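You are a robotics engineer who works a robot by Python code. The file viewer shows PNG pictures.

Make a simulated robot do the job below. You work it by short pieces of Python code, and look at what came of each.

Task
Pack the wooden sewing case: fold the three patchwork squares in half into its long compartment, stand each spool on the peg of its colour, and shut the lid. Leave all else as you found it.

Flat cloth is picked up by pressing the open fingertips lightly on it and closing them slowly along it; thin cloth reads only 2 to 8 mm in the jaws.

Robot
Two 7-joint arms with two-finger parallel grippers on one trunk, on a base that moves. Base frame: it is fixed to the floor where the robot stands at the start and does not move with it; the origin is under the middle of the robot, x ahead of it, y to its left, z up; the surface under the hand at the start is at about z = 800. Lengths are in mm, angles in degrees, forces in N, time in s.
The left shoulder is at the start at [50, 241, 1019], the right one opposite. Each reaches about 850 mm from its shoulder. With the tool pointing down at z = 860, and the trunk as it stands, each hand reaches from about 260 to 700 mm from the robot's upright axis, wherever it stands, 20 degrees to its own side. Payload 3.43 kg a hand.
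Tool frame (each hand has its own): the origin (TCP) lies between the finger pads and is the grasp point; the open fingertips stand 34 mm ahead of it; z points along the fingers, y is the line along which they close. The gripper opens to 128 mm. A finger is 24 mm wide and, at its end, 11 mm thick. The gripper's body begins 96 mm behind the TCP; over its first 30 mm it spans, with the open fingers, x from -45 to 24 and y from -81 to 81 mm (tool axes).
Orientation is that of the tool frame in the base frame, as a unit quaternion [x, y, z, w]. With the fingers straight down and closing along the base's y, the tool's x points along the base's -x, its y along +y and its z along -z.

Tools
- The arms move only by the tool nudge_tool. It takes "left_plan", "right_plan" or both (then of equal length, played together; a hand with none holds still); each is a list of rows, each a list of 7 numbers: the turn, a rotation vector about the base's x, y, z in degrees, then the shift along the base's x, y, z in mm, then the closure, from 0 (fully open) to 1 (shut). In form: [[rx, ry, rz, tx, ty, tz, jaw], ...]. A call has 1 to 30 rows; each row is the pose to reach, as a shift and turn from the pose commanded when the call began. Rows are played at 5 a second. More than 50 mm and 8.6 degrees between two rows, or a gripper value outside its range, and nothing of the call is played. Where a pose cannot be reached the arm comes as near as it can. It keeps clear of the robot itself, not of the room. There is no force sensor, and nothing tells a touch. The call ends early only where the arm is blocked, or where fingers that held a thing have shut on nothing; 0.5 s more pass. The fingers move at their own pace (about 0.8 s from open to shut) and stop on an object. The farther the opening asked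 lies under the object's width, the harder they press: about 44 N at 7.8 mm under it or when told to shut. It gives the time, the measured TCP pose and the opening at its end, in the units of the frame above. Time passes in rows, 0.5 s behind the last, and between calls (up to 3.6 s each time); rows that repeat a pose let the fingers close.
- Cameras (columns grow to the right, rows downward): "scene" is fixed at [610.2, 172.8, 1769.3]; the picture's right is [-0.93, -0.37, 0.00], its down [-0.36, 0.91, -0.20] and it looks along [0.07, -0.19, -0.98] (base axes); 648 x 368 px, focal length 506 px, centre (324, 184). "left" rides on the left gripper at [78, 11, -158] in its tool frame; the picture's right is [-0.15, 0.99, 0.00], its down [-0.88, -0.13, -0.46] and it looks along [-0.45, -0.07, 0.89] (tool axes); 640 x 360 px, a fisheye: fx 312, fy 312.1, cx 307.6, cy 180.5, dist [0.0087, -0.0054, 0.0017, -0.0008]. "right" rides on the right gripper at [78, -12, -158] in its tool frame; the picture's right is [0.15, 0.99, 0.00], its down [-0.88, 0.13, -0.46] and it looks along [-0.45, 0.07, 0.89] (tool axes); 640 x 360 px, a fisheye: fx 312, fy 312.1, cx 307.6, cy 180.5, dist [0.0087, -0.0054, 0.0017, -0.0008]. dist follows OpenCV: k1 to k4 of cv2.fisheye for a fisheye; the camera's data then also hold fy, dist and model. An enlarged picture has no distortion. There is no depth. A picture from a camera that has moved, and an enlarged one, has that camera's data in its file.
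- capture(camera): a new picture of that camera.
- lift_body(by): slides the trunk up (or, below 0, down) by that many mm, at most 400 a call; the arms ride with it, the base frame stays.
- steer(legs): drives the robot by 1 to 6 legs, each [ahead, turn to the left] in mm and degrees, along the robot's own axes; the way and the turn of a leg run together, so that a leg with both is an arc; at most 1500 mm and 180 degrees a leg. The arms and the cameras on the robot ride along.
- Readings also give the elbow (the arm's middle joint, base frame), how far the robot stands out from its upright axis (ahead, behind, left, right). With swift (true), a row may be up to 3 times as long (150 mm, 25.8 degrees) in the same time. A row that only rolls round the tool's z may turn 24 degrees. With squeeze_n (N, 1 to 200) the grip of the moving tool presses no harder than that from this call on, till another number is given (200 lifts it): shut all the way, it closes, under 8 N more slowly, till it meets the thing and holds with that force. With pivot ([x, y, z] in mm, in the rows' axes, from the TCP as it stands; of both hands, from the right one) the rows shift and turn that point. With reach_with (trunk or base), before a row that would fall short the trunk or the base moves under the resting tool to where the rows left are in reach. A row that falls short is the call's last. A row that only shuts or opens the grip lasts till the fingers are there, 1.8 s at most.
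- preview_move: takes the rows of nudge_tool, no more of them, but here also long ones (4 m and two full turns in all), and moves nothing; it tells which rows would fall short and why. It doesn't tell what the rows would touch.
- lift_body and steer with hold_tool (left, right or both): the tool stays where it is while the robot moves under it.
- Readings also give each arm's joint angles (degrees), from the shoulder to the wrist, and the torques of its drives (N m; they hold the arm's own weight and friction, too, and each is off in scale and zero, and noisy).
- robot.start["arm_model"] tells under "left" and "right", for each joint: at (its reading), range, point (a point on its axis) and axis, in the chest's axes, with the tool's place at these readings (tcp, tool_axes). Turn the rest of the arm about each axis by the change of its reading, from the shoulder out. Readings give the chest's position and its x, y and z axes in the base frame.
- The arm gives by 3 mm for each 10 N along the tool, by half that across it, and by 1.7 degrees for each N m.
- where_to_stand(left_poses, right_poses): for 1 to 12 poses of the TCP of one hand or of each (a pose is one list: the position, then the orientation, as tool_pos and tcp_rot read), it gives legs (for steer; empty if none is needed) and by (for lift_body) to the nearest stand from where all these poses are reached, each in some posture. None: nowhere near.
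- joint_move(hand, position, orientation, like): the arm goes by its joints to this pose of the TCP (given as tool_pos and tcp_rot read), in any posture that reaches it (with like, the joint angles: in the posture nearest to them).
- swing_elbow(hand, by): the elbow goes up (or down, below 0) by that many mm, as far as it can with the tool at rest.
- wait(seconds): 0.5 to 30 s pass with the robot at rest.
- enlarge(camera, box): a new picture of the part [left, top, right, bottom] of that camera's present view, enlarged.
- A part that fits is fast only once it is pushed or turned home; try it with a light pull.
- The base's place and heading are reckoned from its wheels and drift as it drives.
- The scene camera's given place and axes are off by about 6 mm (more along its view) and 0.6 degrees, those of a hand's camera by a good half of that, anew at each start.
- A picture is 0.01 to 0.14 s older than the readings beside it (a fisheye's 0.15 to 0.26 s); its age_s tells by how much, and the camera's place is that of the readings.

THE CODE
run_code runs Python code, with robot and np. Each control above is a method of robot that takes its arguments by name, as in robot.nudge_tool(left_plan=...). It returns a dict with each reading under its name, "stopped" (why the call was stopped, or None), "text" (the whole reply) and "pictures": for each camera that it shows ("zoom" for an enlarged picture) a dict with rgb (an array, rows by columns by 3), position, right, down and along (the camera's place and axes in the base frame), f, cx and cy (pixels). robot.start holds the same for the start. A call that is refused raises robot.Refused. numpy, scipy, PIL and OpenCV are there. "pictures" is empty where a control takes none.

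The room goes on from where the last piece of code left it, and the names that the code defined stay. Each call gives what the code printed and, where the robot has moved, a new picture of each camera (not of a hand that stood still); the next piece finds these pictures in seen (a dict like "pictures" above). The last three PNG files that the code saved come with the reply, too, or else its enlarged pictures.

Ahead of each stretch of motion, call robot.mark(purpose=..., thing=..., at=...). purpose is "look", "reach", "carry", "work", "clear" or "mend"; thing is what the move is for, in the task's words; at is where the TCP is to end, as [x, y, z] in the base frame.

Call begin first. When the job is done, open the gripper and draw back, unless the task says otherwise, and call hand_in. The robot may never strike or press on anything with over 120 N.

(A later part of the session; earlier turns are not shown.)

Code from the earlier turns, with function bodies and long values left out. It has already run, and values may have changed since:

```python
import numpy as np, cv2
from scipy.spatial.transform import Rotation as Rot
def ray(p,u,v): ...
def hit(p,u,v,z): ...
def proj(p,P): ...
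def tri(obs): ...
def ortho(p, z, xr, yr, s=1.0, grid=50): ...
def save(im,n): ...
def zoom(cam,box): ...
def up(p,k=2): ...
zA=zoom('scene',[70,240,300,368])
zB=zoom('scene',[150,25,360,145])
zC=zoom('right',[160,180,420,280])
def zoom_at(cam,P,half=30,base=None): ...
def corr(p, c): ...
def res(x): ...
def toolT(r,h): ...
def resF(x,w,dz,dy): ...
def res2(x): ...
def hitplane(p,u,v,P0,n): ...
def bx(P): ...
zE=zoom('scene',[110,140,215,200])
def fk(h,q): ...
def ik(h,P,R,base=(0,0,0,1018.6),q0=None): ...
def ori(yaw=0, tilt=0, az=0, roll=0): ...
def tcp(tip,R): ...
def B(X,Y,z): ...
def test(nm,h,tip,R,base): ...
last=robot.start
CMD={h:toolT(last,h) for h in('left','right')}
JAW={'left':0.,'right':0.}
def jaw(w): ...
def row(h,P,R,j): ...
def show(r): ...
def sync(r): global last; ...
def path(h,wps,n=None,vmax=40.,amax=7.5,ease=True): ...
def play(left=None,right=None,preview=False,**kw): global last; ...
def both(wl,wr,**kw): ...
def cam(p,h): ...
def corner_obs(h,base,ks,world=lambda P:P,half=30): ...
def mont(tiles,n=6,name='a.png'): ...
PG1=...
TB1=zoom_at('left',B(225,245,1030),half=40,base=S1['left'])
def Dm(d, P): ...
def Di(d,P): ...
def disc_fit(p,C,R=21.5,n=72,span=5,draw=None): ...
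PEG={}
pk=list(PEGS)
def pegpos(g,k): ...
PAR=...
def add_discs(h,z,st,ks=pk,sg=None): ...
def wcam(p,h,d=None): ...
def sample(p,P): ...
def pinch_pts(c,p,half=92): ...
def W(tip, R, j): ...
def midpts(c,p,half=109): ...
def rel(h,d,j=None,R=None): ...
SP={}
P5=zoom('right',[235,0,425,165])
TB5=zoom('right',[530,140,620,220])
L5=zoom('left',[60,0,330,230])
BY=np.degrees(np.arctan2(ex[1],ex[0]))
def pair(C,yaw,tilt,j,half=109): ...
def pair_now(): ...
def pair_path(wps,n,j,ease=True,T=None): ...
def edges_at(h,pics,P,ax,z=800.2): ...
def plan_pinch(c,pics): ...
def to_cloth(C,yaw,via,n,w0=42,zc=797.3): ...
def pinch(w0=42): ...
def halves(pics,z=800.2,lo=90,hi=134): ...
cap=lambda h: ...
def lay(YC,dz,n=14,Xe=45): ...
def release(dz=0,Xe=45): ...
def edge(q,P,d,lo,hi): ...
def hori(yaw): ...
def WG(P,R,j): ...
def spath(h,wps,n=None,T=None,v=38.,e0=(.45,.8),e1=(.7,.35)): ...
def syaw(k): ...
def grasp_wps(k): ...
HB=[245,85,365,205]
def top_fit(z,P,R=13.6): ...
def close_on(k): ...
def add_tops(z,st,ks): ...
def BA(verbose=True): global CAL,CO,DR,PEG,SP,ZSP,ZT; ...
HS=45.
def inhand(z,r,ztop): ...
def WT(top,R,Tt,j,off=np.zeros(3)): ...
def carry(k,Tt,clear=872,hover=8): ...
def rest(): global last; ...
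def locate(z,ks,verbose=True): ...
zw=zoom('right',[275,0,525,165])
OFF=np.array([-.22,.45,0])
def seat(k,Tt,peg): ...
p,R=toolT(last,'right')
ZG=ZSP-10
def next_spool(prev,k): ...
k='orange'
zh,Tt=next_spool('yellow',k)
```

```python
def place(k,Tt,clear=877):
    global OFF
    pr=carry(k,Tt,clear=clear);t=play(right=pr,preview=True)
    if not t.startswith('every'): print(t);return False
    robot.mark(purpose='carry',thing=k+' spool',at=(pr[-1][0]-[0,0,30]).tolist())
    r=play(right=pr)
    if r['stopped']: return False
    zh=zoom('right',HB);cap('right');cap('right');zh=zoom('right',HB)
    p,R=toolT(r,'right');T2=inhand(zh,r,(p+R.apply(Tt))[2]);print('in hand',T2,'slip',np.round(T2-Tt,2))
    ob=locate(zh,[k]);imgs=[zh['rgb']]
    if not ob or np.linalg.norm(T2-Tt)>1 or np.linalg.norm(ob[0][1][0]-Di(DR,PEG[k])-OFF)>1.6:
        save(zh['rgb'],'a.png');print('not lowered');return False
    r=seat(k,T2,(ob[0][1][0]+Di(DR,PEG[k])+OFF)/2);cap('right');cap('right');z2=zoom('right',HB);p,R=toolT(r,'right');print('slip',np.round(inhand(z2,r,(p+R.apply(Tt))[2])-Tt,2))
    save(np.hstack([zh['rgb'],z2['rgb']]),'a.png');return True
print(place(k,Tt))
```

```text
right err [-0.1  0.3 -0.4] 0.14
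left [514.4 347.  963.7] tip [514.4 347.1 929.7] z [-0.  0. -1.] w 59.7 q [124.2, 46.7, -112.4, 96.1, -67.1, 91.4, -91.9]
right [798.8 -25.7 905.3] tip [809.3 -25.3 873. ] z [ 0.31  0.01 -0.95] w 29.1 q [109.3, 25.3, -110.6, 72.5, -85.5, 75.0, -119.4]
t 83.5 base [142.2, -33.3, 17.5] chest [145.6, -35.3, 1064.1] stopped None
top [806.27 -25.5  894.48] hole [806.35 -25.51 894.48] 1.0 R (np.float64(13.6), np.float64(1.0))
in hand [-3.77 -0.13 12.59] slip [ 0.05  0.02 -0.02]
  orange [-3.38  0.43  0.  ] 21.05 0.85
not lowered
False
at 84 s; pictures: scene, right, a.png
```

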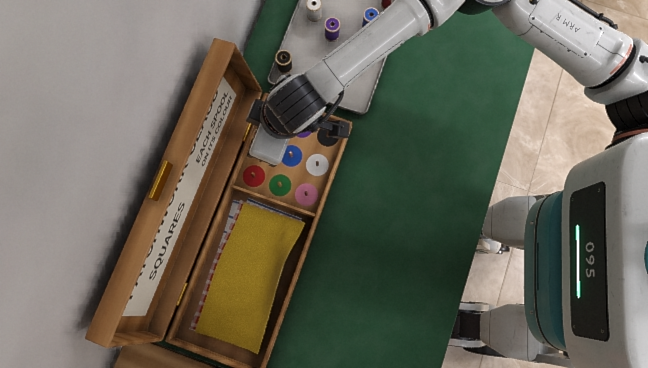

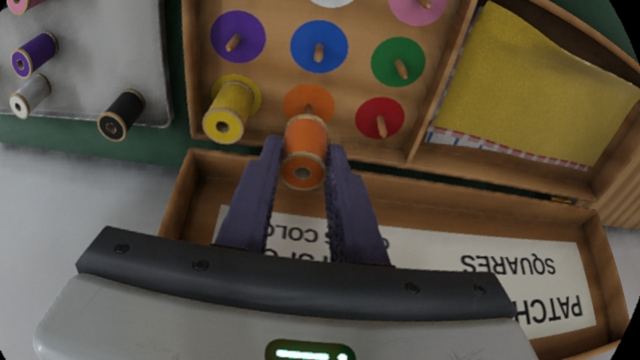

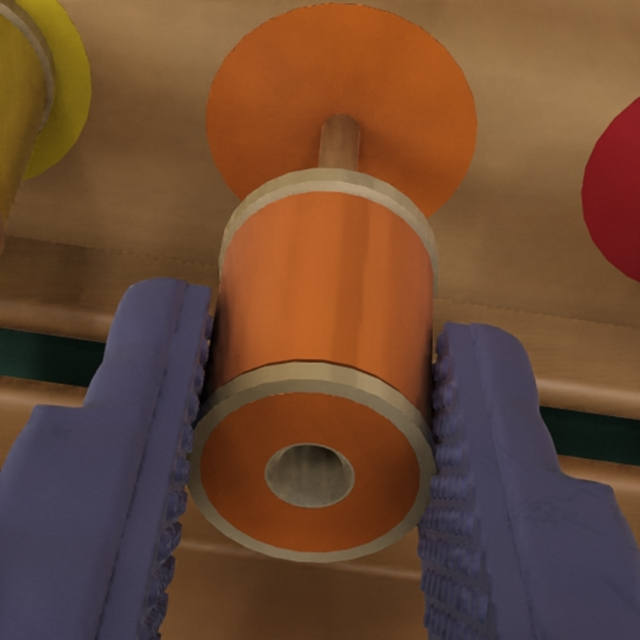

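```python
def check_seat(k,Tt):
    r=rest();zh=zoom('right',HB)
    p,R=toolT(r,'right');T2=inhand(zh,r,(p+R.apply(Tt))[2]);print('in hand',T2,'slip',np.round(T2-Tt,2))
    ob=locate(zh,[k])
    if not ob or np.linalg.norm(T2-Tt)>1 or np.linalg.norm(ob[0][1][0]-Di(DR,PEG[k])-OFF)>1.6:
        save(zh['rgb'],'a.png');print('not lowered');return False
    r=seat(k,T2,ob[0][1][0]);z2=zoom('right',HB);p,R=toolT(r,'right');print('slip',np.round(inhand(z2,r,(p+R.apply(Tt))[2])-Tt,2))
    save(np.hstack([zh['rgb'],z2['rgb']]),'a.png');return True
def place(k,Tt,clear=877):
    pr=carry(k,Tt,clear=clear);t=play(right=pr,preview=True)
    if not t.startswith('every'): print(t);return False
    robot.mark(purpose='carry',thing=k+' spool',at=(pr[-1][0]-[0,0,30]).tolist())
    r=play(right=pr)
    return False if r['stopped'] else check_seat(k,Tt)
def show(r):
    p,R=toolT(r,'right');print('right',np.round(p,1),'w',r['right_gripper_width'],'q',r['right_joint angles'],'t',r['t'],'stopped',r['stopped'])
print(check_seat(k,Tt))
```

```text
top [806.36 -25.52 894.68] hole [806.45 -25.52 894.68] 1.0 R (np.float64(13.59), np.float64(1.0))
in hand [-3.76 -0.14 12.59] slip [ 0.06  0.01 -0.02]
  orange [-0.3   0.36  0.  ] 21.53 0.76
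corr [-0.01 -0.38  0.  ] dz -30.3
right err [ 0.3 -0.  -0.4] 0.14
right [799.2 -26.4 875. ] w 29.1 q [106.7, 25.6, -111.6, 73.5, -87.5, 72.2, -118.0] t 85.5 stopped None
top [806.62 -26.18 864.18] hole [806.7  -26.19 864.18] 1.0 R (np.float64(13.6), np.float64(1.0))
slip [ 0.1   0.04 -0.03]
True
at 86 s; pictures: scene, right, a.png
```

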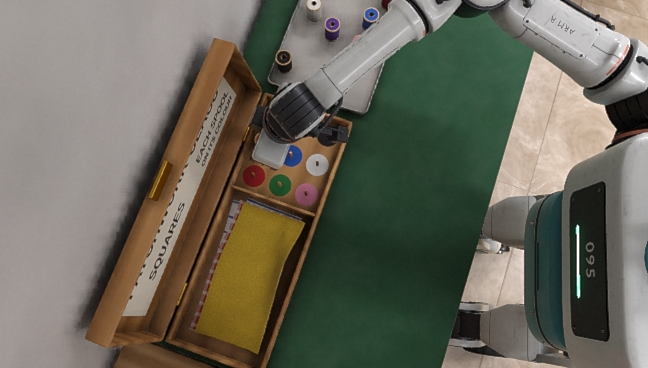

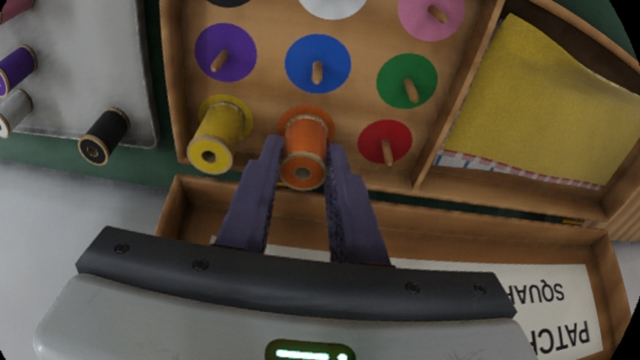

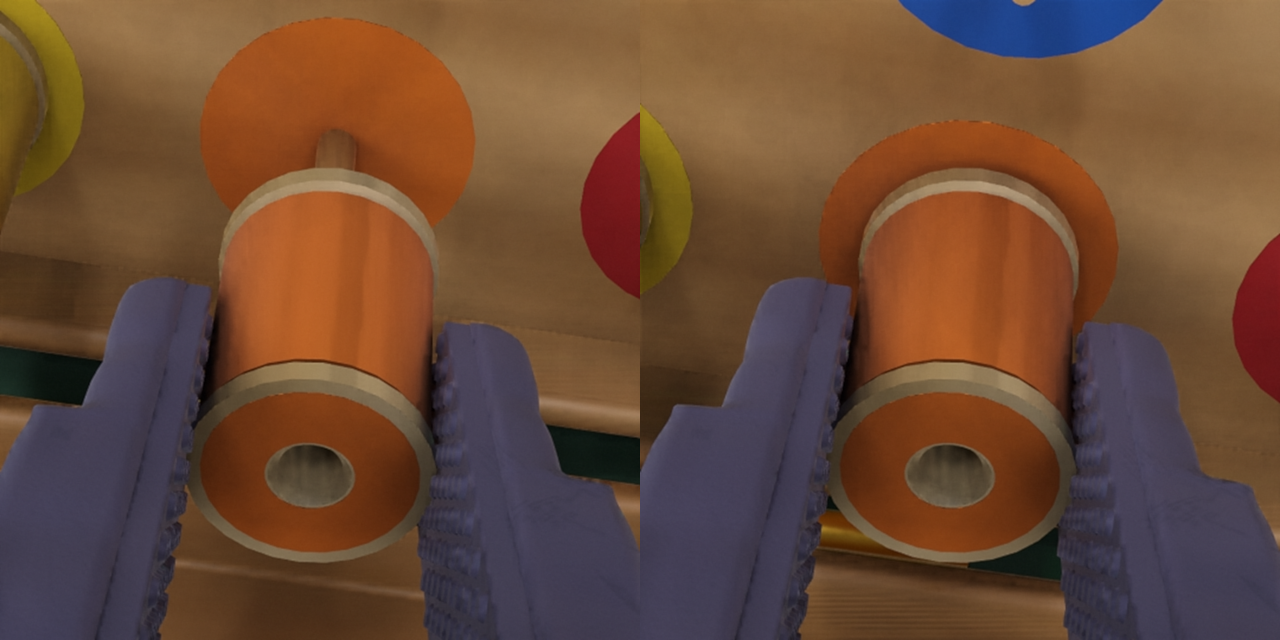

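```python
def seat(k,Tt,peg):
    p,R=toolT(last,'right');top=p+R.apply(Tt);d=np.r_[peg[:2]-top[:2],0];dz=PEG[k][2]+HS-.8-(CMD['right'][0]+CMD['right'][1].apply(Tt))[2]
    print('corr',np.round(d,2),'dz',round(dz,1))
    pr=[rel('right',d+[0,0,dz*f]) for f in(.12,.36,.66,.9,1)]
    robot.mark(purpose='carry',thing=k+' spool',at=pr[-1][0].tolist())
    return play(right=pr)
def place(k,Tt,clear=877):
    pr=carry(k,Tt,clear=clear);t=play(right=pr,preview=True)
    if not t.startswith('every'): print(t);return False
    robot.mark(purpose='carry',thing=k+' spool',at=pr[-1][0].tolist())
    r=play(right=pr)
    if r['stopped']: return False
    zh=zoom('right',HB);p,R=toolT(r,'right');T2=inhand(zh,r,(p+R.apply(Tt))[2]);print('slip',np.round(T2-Tt,2))
    if np.linalg.norm(T2-Tt)>1: save(zh['rgb'],'a.png');print('not lowered');return False
    r=seat(k,T2,Di(DR,PEG[k])+OFF);z2=zoom('right',HB);p,R=toolT(r,'right');print('slip',np.round(inhand(z2,r,(p+R.apply(Tt))[2])-Tt,2))
    save(np.hstack([zh['rgb'],z2['rgb']]),'a.png');return True
OFF=np.array([-.25,.42,0])
k='red';zh,Tt=next_spool('orange',k);save(zh['rgb'],'a.png')
```

```text
right err [ 0.3  0.3 -0. ] 0.41
right [ 688.7 -406.9  858.3] w 29.1 q [121.0, 93.8, -116.1, 110.2, -102.4, 82.4, -136.1] t 91.4 stopped None
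top [ 696.2  -408.14  847.38] hole [ 696.18 -408.15  847.38] 0.96 R (np.float64(13.61), np.float64(1.0))
in hand [-3.94  0.01 12.71]
at 91 s; pictures: scene, right, a.png
```

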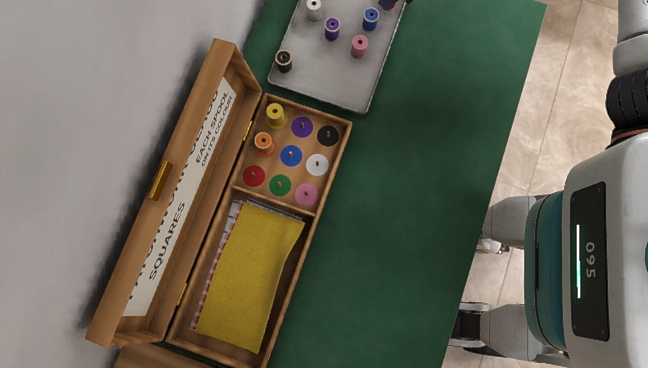

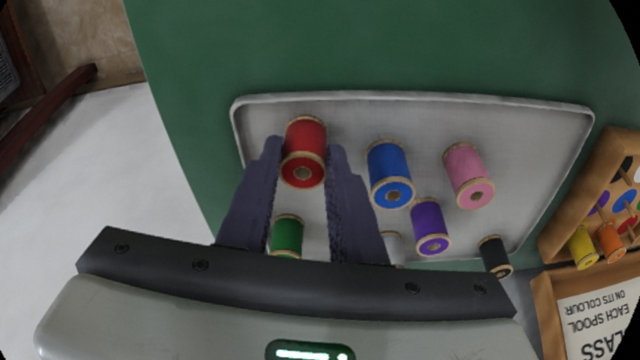

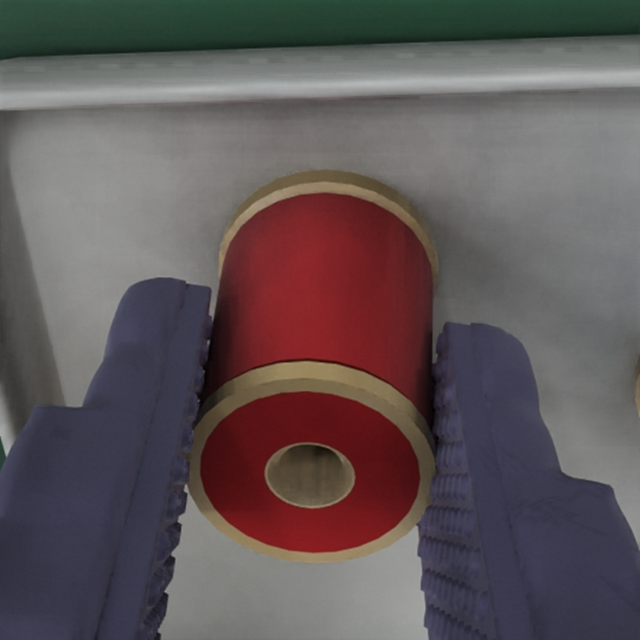

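```python
print(place(k,Tt))
```

```text
right err [-0.1  0.3 -0.1] 0.16
right [795.9  35.1 905.7] w 29.1 q [107.5, 14.9, -109.7, 62.9, -84.0, 75.7, -118.6] t 95.3 stopped None
top [803.41  35.38 894.84] hole [803.38  35.39 894.84] 1.0 R (np.float64(13.66), np.float64(1.0))
slip [ 0.16 -0.09 -0.05]
corr [ 0.24 -0.19  0.  ] dz -30.8
right err [-0.   0.2 -0.3] 0.1
right [796.2  34.8 874.7] w 29.1 q [104.8, 15.2, -110.8, 64.0, -85.9, 72.9, -117.0] t 96.6 stopped None
top [803.9   35.02 863.84] hole [803.85  35.03 863.84] 1.0 R (np.float64(13.66), np.float64(1.0))
slip [-0.02 -0.14  0.01]
True
at 97 s; pictures: scene, right, a.png
```

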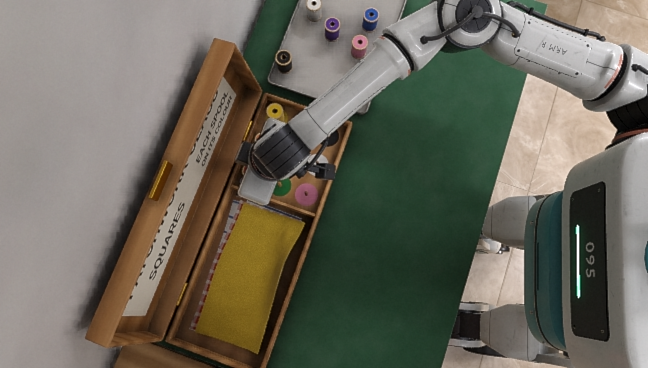

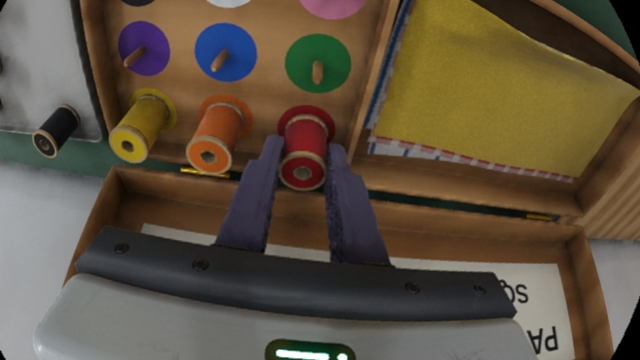

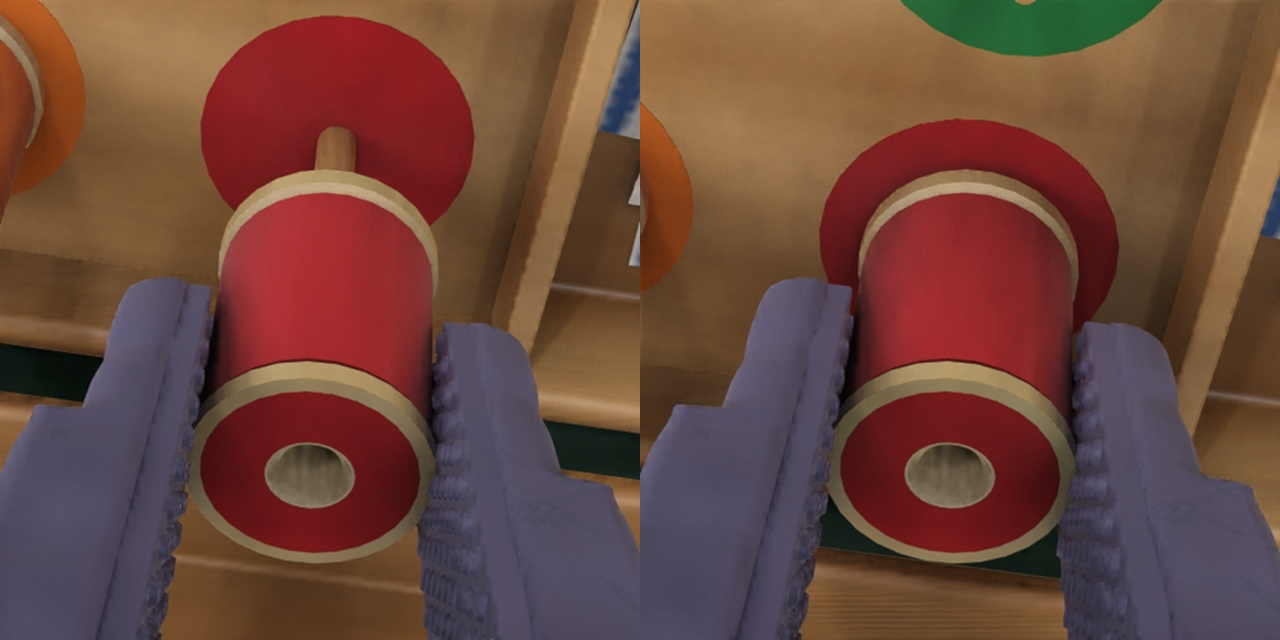

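```python
def cycle(prev,k):
    res=next_spool(prev,k)
    if res is None: return False
    zh,Tt=res
    if last['stopped'] or not(27<last['right_gripper_width']<31) or np.linalg.norm(Tt-[-3.8,0,12.5])>3.5:
        save(zh['rgb'],'a.png');print('grip odd');return False
    return place(k,Tt)
print(cycle('red','green'))
```

```text
right err [ 0.2  0.2 -0.3] 0.24
right [ 798. -428.  858.] w 29.4 q [114.6, 75.2, -118.0, 80.7, -92.8, 71.8, -147.4] t 103.1 stopped None
top [ 805.52 -429.4   847.38] hole [ 805.64 -429.45  847.38] 0.96 R (np.float64(13.58), np.float64(1.0))
in hand [-4.04 -0.11 12.45]
right err [ 0.   0.4 -0.3] 0.4
right [743.   33.  905.2] w 29.4 q [111.7, 18.8, -111.4, 78.3, -83.8, 75.3, -107.9] t 107.0 stopped None
top [750.26  33.19 894.56] hole [750.33  33.17 894.56] 1.0 R (np.float64(13.56), np.float64(1.0))
slip [ 0.34 -0.02 -0.11]
corr [ 0.38 -0.4   0.  ] dz -30.8
right err [ 0.3 -0.3 -0.1] 0.35
right [743.6  31.9 874.6] w 29.4 q [109.0, 19.0, -112.7, 79.3, -86.3, 72.6, -106.2] t 108.3 stopped None
top [750.79  32.27 863.97] hole [750.87  32.25 863.97] 1.0 R (np.float64(13.56), np.float64(1.0))
slip [ 0.42  0.21 -0.13]
True
at 108 s; pictures: scene, right, a.png
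```

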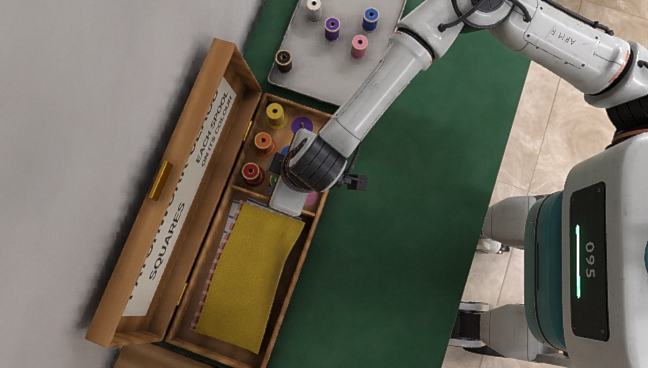

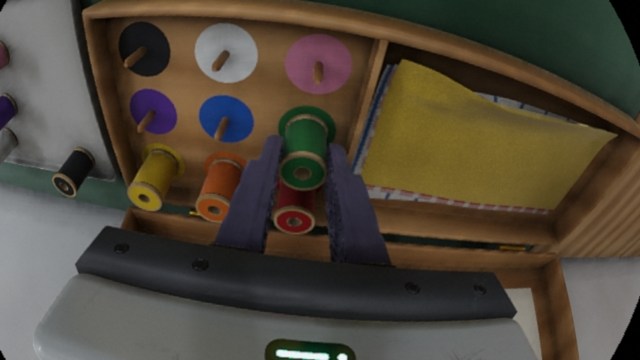

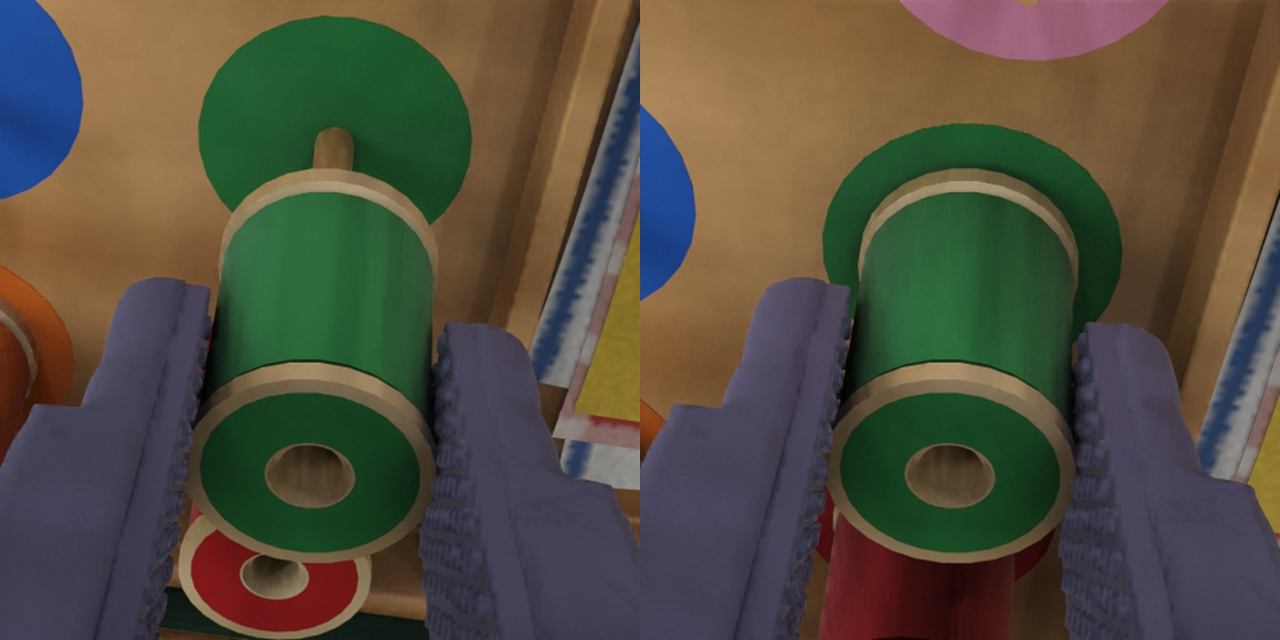

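```python
print(cycle('green','blue'))
```

```text
right err [0.3 0.1 0.4] 0.26
right [ 708.1 -347.3  858.7] w 29.4 q [121.5, 83.1, -120.3, 110.2, -100.7, 79.1, -125.5] t 114.0 stopped None
top [ 715.19 -348.58  847.38] hole [ 715.17 -348.59  847.38] 1.0 R (np.float64(13.59), np.float64(1.0))
in hand [-3.41 -0.1  12.98]
right err [ 0.5  0.3 -0.6] 0.18
right [746.6 -28.1 905.6] w 29.4 q [113.6, 29.6, -112.4, 87.6, -86.1, 74.6, -109.3] t 117.0 stopped None
top [753.92 -27.82 894.31] hole [753.89 -27.84 894.31] 1.0 R (np.float64(13.63), np.float64(1.0))
slip [-0.08  0.02  0.02]
corr [-0.53 -0.4   0.  ] dz -30.8
right err [0.3 0.7 0.4] 0.33
right [745.9 -28.1 875.8] w 29.4 q [110.8, 29.8, -113.6, 88.7, -88.7, 71.8, -107.4] t 118.3 stopped None
top [753.18 -27.89 864.49] hole [753.16 -27.91 864.49] 1.0 R (np.float64(13.61), np.float64(1.0))
slip [-0.06 -0.07  0.02]
True
at 118 s; pictures: scene, right, a.png
```

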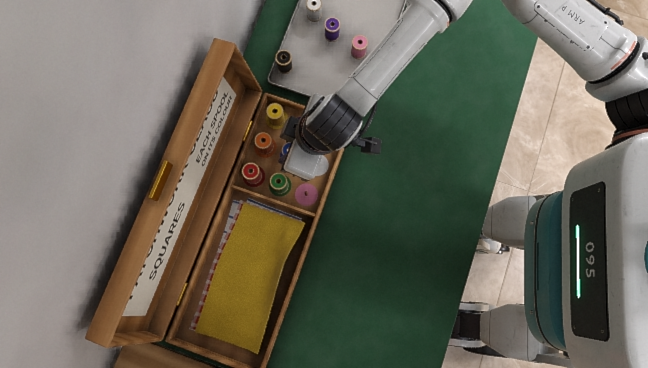

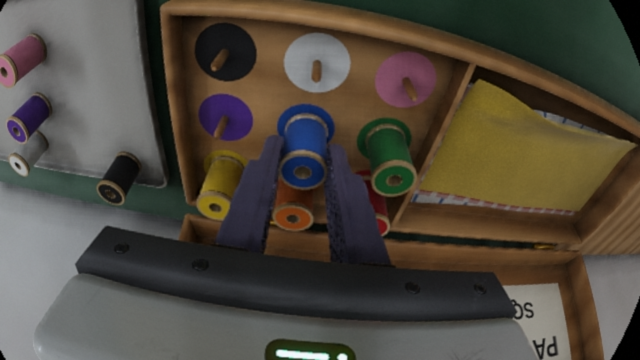

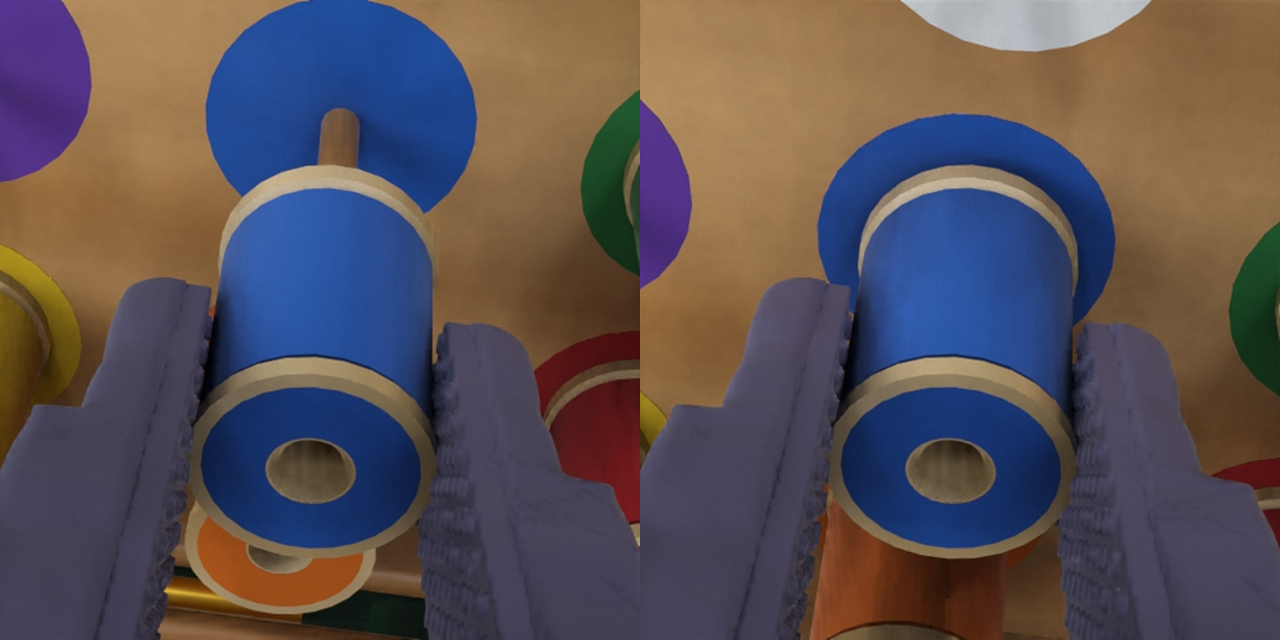

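```python
print(cycle('blue','purple'))
```

```text
right err [ 0.   0.5 -0.4] 0.14
right [ 771.5 -299.8  857.9] w 28.5 q [114.9, 69.4, -118.3, 96.1, -93.7, 70.7, -138.6] t 123.4 stopped None
top [ 778.65 -299.41  847.38] hole [ 778.64 -299.4   847.38] 1.0 R (np.float64(13.58), np.float64(1.0))
in hand [-3.57  0.05 12.21]
right err [ 0.6  0.9 -0.7] 0.14
right [749.6 -88.7 904.7] w 28.5 q [114.7, 39.8, -112.8, 93.8, -88.1, 75.1, -113.1] t 125.8 stopped None
top [756.84 -88.45 894.18] hole [756.83 -88.44 894.18] 1.0 R (np.float64(13.57), np.float64(1.0))
slip [-0.08 -0.14  0.03]
corr [-0.7  -0.79  0.  ] dz -30.8
right err [0.4 0.7 0. ] 0.22
right [748.7 -89.7 874.6] w 28.5 q [112.6, 39.9, -115.3, 95.0, -90.4, 71.4, -111.3] t 127.1 stopped None
top [755.77 -89.45 864.08] hole [755.77 -89.45 864.08] 1.0 R (np.float64(13.57), np.float64(1.0))
slip [ 0.08 -0.16 -0.03]
True
at 127 s; pictures: scene, right, a.png
```

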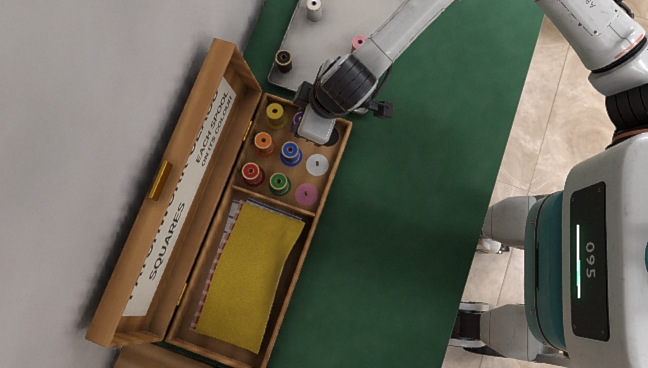

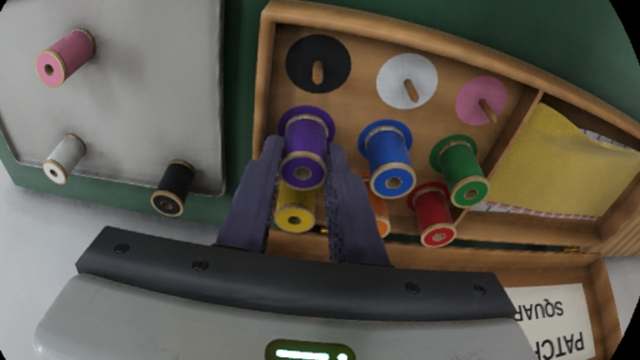

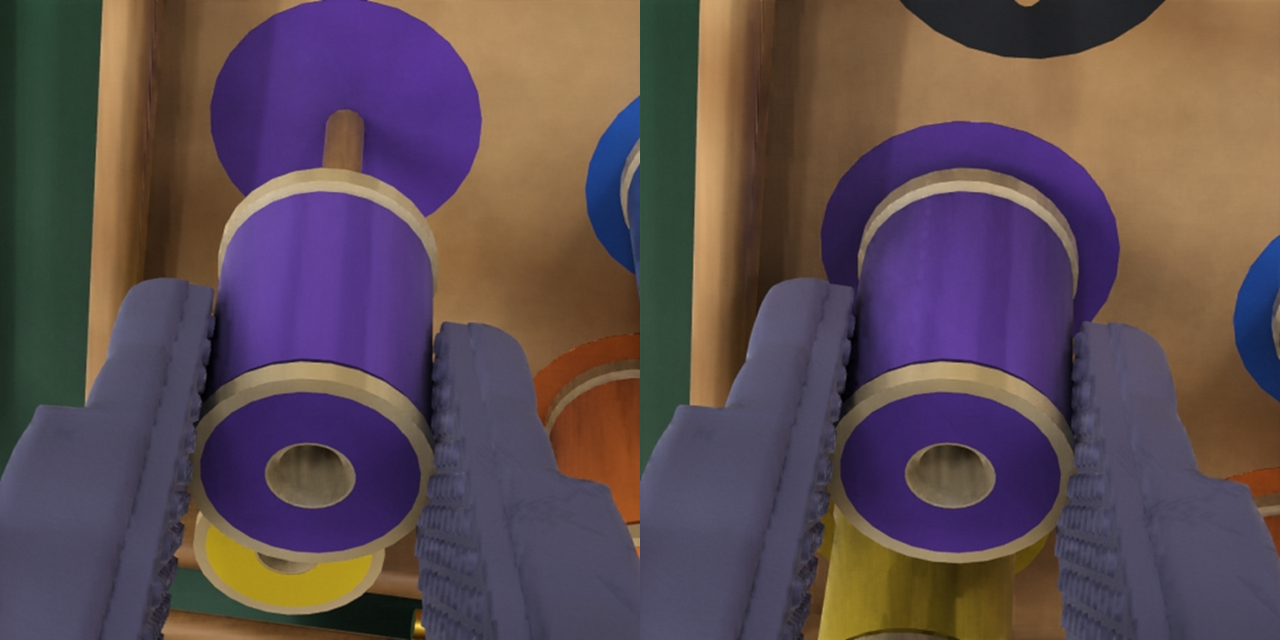

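```python
print(cycle('purple','pink'))
```

```text
right err [ 0.1  0.5 -0.4] 0.29
right [ 707.5 -284.8  857.9] w 28.5 q [118.3, 76.6, -118.6, 112.6, -98.5, 75.2, -129.1] t 132.1 stopped None
top [ 714.83 -284.54  847.38] hole [ 714.98 -284.53  847.38] 0.98 R (np.float64(13.61), np.float64(0.97))
in hand [-3.74 -0.05 12.27]
right err [ 0.2  0.1 -0.8] 0.29
right [690.5  30.2 904.6] w 28.5 q [114.5, 21.5, -111.0, 91.6, -85.3, 75.9, -97.8] t 135.1 stopped None
top [697.68  30.43 894.08] hole [697.79  30.41 894.08] 0.98 R (np.float64(13.6), np.float64(0.97))
slip [ 0.15 -0.03 -0.05]
corr [-0.05 -0.02  0.  ] dz -30.8
right err [-0.  -0.  -0.2] 0.29
right [690.2  30.1 874.4] w 28.5 q [111.7, 21.4, -112.5, 92.7, -88.3, 73.3, -95.8] t 136.6 stopped None
top [697.59  30.37 863.88] hole [697.59  30.37 863.88] 1.0 R (np.float64(14.59), np.float64(0.72))
slip [-0.05  0.    0.02]
True
at 137 s; pictures: scene, right, a.png
```

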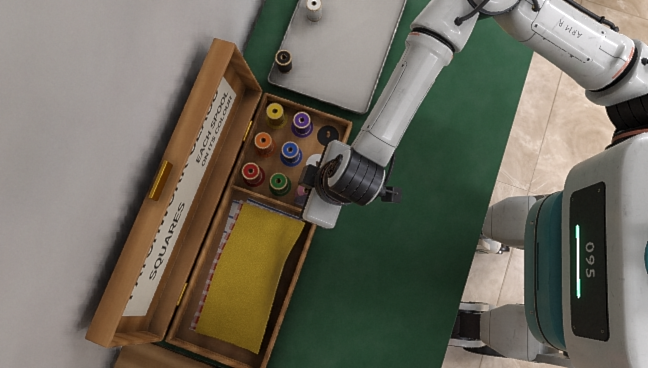

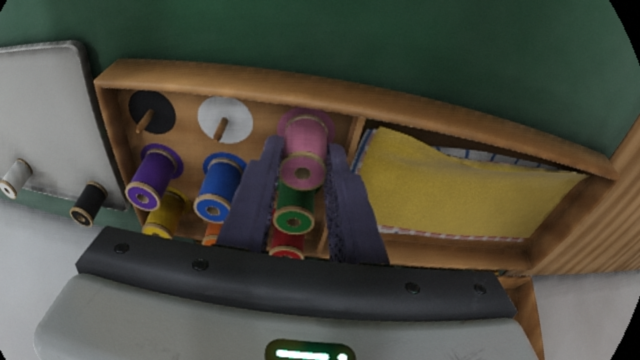

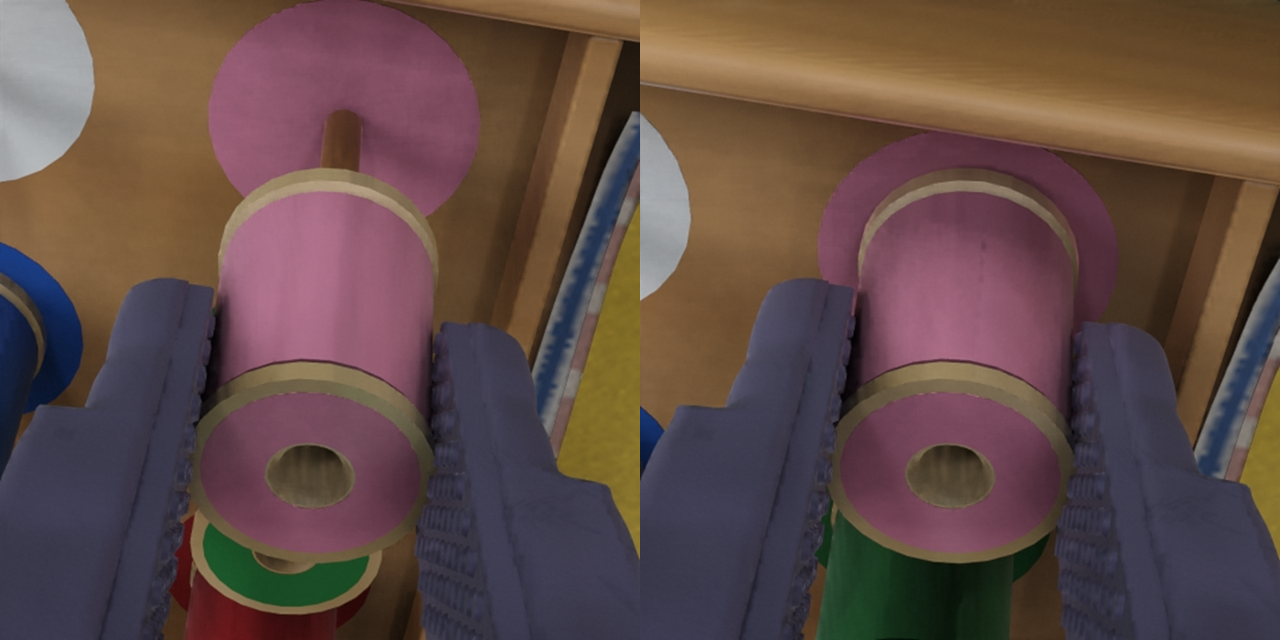

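```python
print(cycle('pink','white'))
```

```text
right err [ 0.1  0.7 -0.3] 0.26
right [ 822.8 -326.   858. ] w 29.4 q [112.7, 61.8, -119.7, 80.8, -91.0, 69.8, -134.5] t 142.5 stopped None
top [ 829.39 -327.36  847.38] hole [ 829.39 -327.36  847.38] 0.94 R (np.float64(14.62), np.float64(0.68))
in hand [-3.13 -0.2  12.17]
right err [-0.7  0.5 -0.8] 0.22
right [692.9 -30.2 904.7] w 29.4 q [116.4, 32.3, -112.3, 100.2, -87.0, 75.7, -99.9] t 145.5 stopped None
top [699.36 -29.92 894.07] hole [699.49 -29.92 894.07] 0.96 R (np.float64(13.59), np.float64(0.97))
slip [ 0.24  0.17 -0.08]
corr [ 1.02 -0.69  0.  ] dz -30.8
right err [0.6 0.3 0.1] 0.18
right [695.2 -31.1 874.8] w 29.4 q [114.3, 32.0, -115.0, 100.8, -89.6, 72.2, -98.3] t 146.8 stopped None
top [701.73 -30.91 864.17] hole [701.73 -30.91 864.17] 1.0 R (np.float64(14.65), np.float64(0.68))
slip [ 0.17  0.11 -0.05]
True
at 147 s; pictures: scene, right, a.png
```

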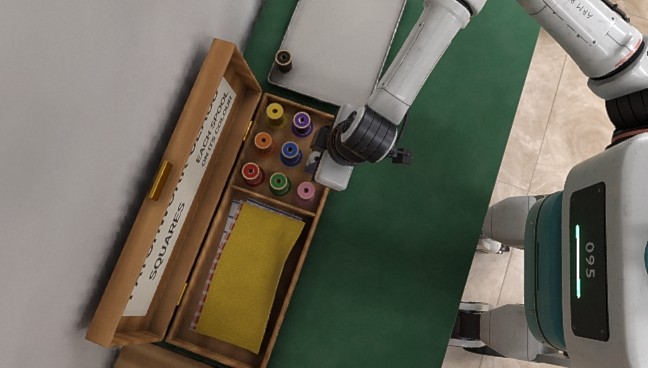

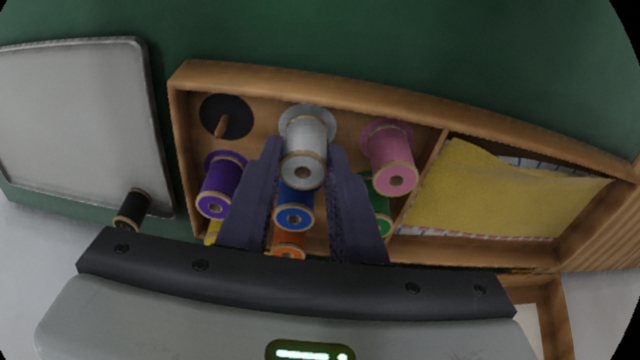

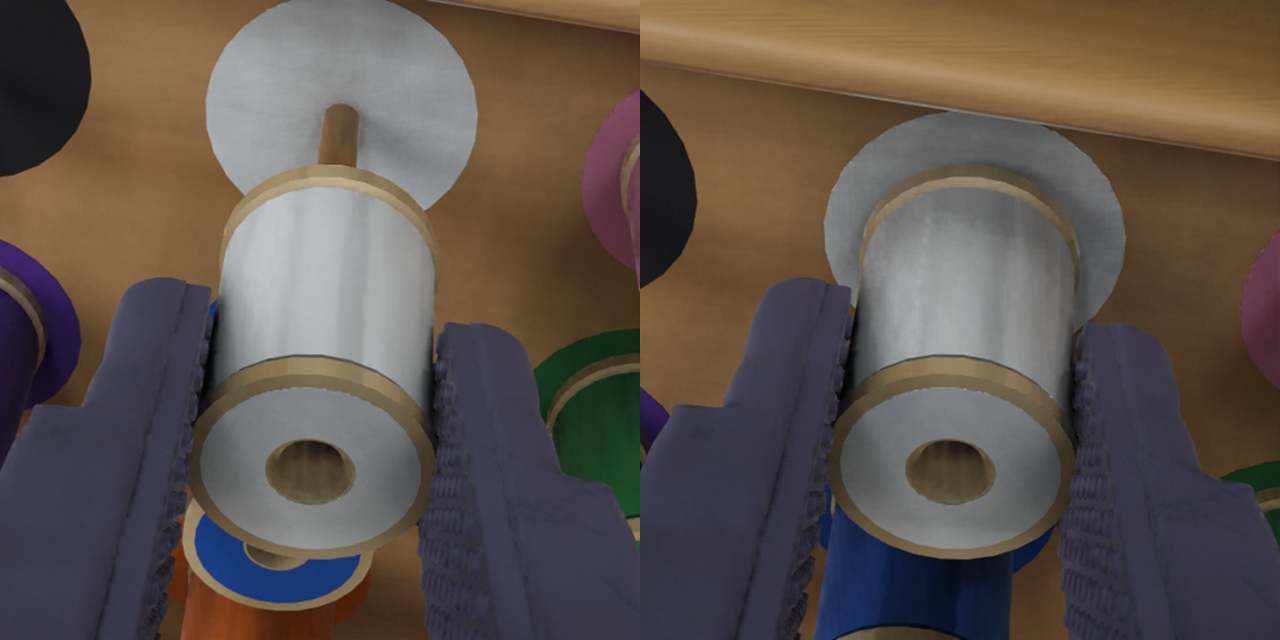

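```python
print(cycle('white','black'))
```

```text
right err [-0.   1.   0.2] 0.4
right [ 833.3 -197.9  858.5] w 28.5 q [108.8, 47.2, -116.7, 78.1, -87.6, 67.7, -135.3] t 151.8 stopped None
top [ 840.91 -197.71  847.38] hole [ 840.87 -197.72  847.38] 0.98 R (np.float64(13.66), np.float64(1.0))
in hand [-3.84 -0.11 12.91]
right err [ 0.6  0.3 -0.3] 0.07
right [696.1 -91.6 905.7] w 28.5 q [118.6, 43.2, -114.2, 106.8, -88.9, 76.0, -104.0] t 154.0 stopped None
top [703.69 -91.4  894.6 ] hole [703.64 -91.42 894.6 ] 0.98 R (np.float64(13.65), np.float64(1.0))
slip [ 0.04 -0.01 -0.01]
corr [-0.57 -0.22  0.  ] dz -30.8
right err [0.7 0.1 0.3] 0.2
right [695.6 -92.  875.5] w 28.5 q [115.5, 43.4, -115.6, 108.1, -92.8, 73.2, -101.8] t 155.3 stopped None
top [703.06 -91.81 864.43] hole [703.04 -91.82 864.43] 1.0 R (np.float64(13.68), np.float64(1.0))
slip [ 0.2  -0.04 -0.07]
True
at 155 s; pictures: scene, right, a.png
```

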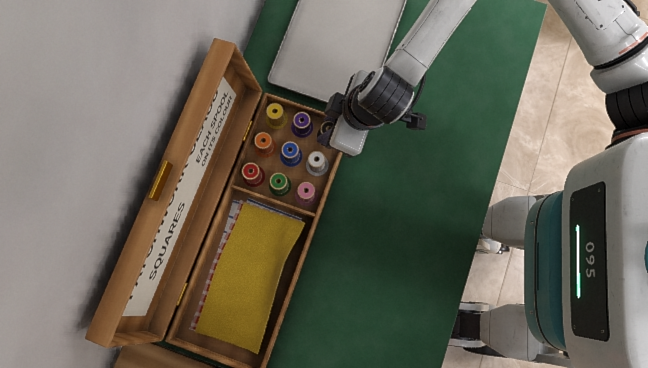

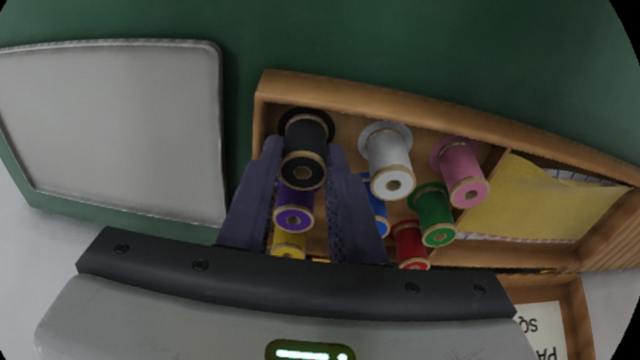

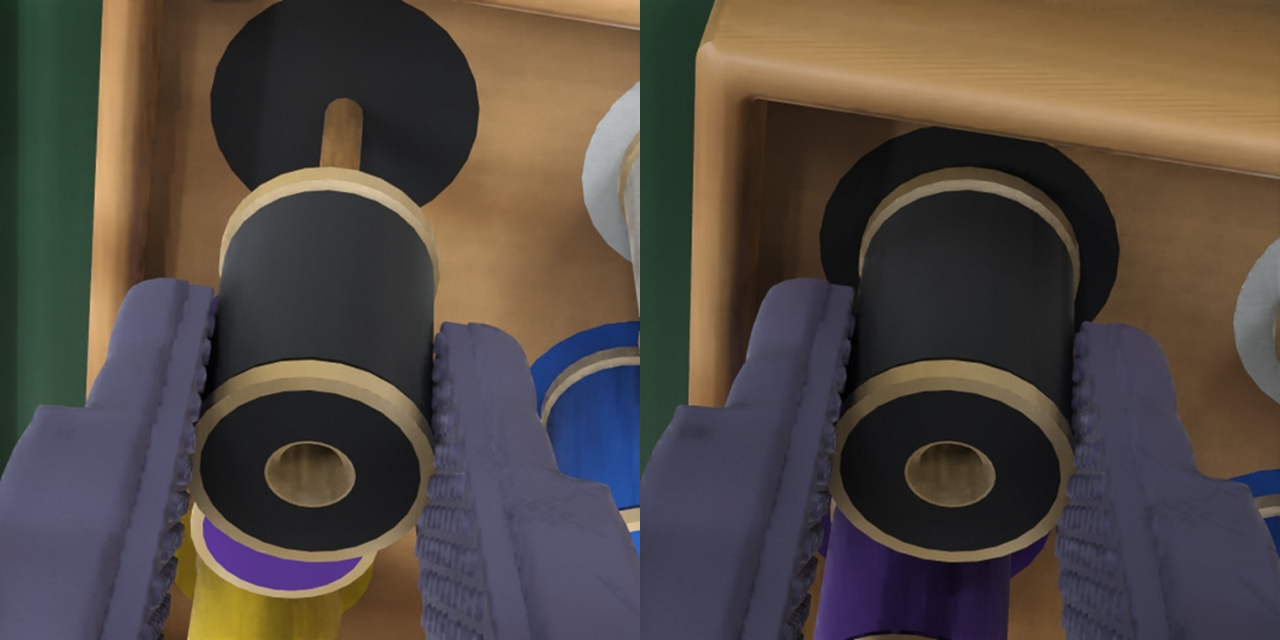

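```python
BY=PAR['grid'][3];a_=np.radians(BY);ex=np.array([np.cos(a_),np.sin(a_),0]);ey=np.array([-ex[1],ex[0],0]);NR=PEG['blue']-89*ex-97.6*ey
sA=cam(zA,'scene');sB=cam(zB,'scene');sE=cam(zE,'scene');tb=wcam(TB5,'right');l5=wcam(L5,'left');tb1=wcam(TB1,'left',PAR['drift'][:3])
print('NR',bx(tri([(sB,1245/2,597/2),(cam(zC,'right'),529/2,601/2)])[0]))
for nm,o in dict(top_r=[(tb,158,403),(sE,705/2,260/2),(tb1,152,360)],top_l=[(tb,470,258),(sE,515/2,712/2),(tb1,353,276)],base_r=[(tb,80,352),(sE,777/2,305/2)],back_r=[(tb,163,414),(sE,672/2,250/2)],hingeL1=[(sA,656/2,259/2),(l5,807-640,333)],hingeL2=[(sA,607/2,384/2),(l5,792-640,379)]).items():
    t=tri(o);print(nm,bx(t[0]),t[1])
pp=cam(PG1['left'],'left');p1=wcam(PG1['left'],'left',PAR['drift'][:3]);p5=wcam(P5,'right')
for nm,o in dict(h1=[(sB,626/2,591/2),(p1,330,549),(p5,374,592)],h2=[(sB,580/2,709/2),(p1,412,502),(p5,451,544)]).items():
    t=tri(o);print(nm,bx(t[0]),t[1])
for nm,(u,v) in dict(h=(692,405),rim=(524,112),back=(400,80)).items(): print('R',nm,bx(hitplane(sB,u/2,v/2,NR,ey)))
```

```text
NR [ -0.39  -0.08 836.54]
top_r [ 225.21  216.04 1039.82] [0.8 0.6 1.4]
top_l [ 224.55  273.95 1040.19] [0.5 0.6 1.1]
base_r [ 222.2   215.05 1020.57] [0.2 0.2]
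back_r [ 229.47  215.63 1039.61] [0.1 0.1]
hingeL1 [181.05 384.96 838.49] [0.3 0.3]
hingeL2 [180.46 425.76 838.79] [0.4 0.4]
h1 [180.04  64.92 842.62] [0.4 0.4 0.3]
h2 [179.83 104.64 843.53] [0.2 0.2 0.4]
R h [183.39  -0.   840.49]
R rim [ 207.56    0.   1019.79]
R back [ 243.29   -0.   1013.88]
at 155 s; pictures: none, as the robot has not moved
```

```python
HX,HZ=180.5,838.5;TH0=97.7;YT=245.2;PV=np.array([2.,0,29.5])
def lidpt(th,u=199.3,n=20.):
    t=np.radians(th);return B(HX-u*np.cos(t)+n*np.sin(t),YT,HZ+u*np.sin(t)+n*np.cos(t))
def lidpose(th,tilt,j,back=0,d=np.zeros(3)):
    R=ori(BY,tilt,BY);return (Di(DR,lidpt(th)+d-R.apply(PV+[0,0,back])),Rot.from_euler('z',-DR[2],degrees=True)*R,j)
print(bx(lidpt(TH0)),bx(lidpt(0)))
for zt_ in(1064,1140):
  for t0,t1 in((45,58),(52,60)):
    q=last['right_joint angles']
    for th in(TH0,75,50,25,0):
        P,R,_=lidpose(th,t1+(t0-t1)*th/TH0,0);q,e=ik('right',P,R,(145.6,-35.3,17.5,zt_),q0=q);print(zt_,t0,th,np.round(q),round(e,1))
```

```text
[ 227.02  245.2  1033.32] [-18.8 245.2 858.5]
1064 45 97.7 [ 113.   -4. -108.   38.  -99.   71. -120.] 0.0
1064 45 75 [ 121.    5. -109.   70. -103.   77.  -99.] 0.0
1064 45 50 [ 124.    6. -109.   92. -108.   82.  -79.] 0.0
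1064 45 25 [ 121.    2. -112.  105. -114.   87.  -60.] 0.0
1064 45 0 [ 108.   -3. -116.  108. -127.   95.  -49.] 0.0
1064 52 97.7 [ 116.   -0. -114.   52. -103.   67. -108.] 0.0
1064 52 75 [ 124.    4. -114.   76. -107.   73.  -91.] 0.0
1064 52 50 [ 127.    4. -114.   95. -110.   80.  -73.] 0.0
1064 52 25 [ 124.   -1. -116.  106. -115.   85.  -56.] 0.0
1064 52 0 [ 108.   -5. -118.  108. -128.   96.  -47.] 0.0
1140 45 97.7 [ 109.   -1. -115.   48. -101.   65. -110.] 0.0
1140 45 75 [ 117.    5. -116.   76. -107.   71.  -89.] 0.0
1140 45 50 [ 119.    4. -117.   95. -113.   77.  -69.] 0.0
1140 45 25 [ 115.   -3. -120.  105. -121.   84.  -51.] 0.0
1140 45 0 [  96.   -5. -121.  104. -138.   96.  -46.] 0.0
1140 52 97.7 [ 110.    1. -117.   58. -110.   63.  -98.] 0.0
1140 52 75 [ 117.    5. -117.   81. -115.   71.  -82.] 0.0
1140 52 50 [ 119.    3. -118.   98. -119.   80.  -65.] 0.0
1140 52 25 [ 112.   -3. -120.  106. -125.   88.  -50.] 0.0
1140 52 0 [  95.   -6. -122.  103. -139.   97.  -45.] 0.0
at 155 s; pictures: none, as the robot has not moved
```

```python
T0_,T1_=48,58
j=jaw(41);head=[rel('right',[0,0,0],j),rel('right',[0,0,0],j),rel('right',[0,0,6],j),rel('right',[0,0,20],j),rel('right',[0,0,42],j)]
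keep=CMD['right'],JAW['right'];CMD['right']=head[-1][:2];JAW['right']=j
body=spath('right',[W(B(45,62,935),ori(BY,23,BY),jaw(50)),W(B(110,175,1025),ori(BY,38,BY),jaw(75)),lidpose(TH0,T0_,jaw(88),back=32)],v=40,e0=(.8,))
CMD['right'],JAW['right']=keep
pr=head+body;t=play(right=pr,preview=True);print(len(pr),t)
print([np.round(bx(Dm(DR,p[0]+p[1].apply([0,0,34])))).tolist() for p in pr])
if t.startswith('every'):
    robot.mark(purpose='reach',thing='lid',at=pr[-1][0].tolist())
    r=play(right=pr);rest()
    zt1=zoom('right',[215,60,395,240]);zt2=zoom('scene',[195,85,365,225]);save(zt1['rgb'],'a.png');save(up(zt2),'b.png')
```

```text
15 every row is in reach
[[38.0, 37.0, 843.0], [38.0, 37.0, 843.0], [38.0, 37.0, 849.0], [38.0, 37.0, 863.0], [38.0, 37.0, 885.0], [41.0, 49.0, 914.0], [47.0, 69.0, 943.0], [58.0, 94.0, 969.0], [74.0, 124.0, 993.0], [93.0, 153.0, 1013.0], [114.0, 179.0, 1027.0], [139.0, 202.0, 1038.0], [171.0, 224.0, 1048.0], [195.0, 238.0, 1052.0], [208.0, 245.0, 1053.0]]
right err [-0.9  0.8 -0.3] 0.51
right [ 839.7  123.8 1075.7] w 87.6 q [117.9, -0.9, -109.5, 50.0, -99.3, 72.8, -112.7] t 159.1 stopped None
at 160 s; pictures: scene, right, a.png, b.png
```

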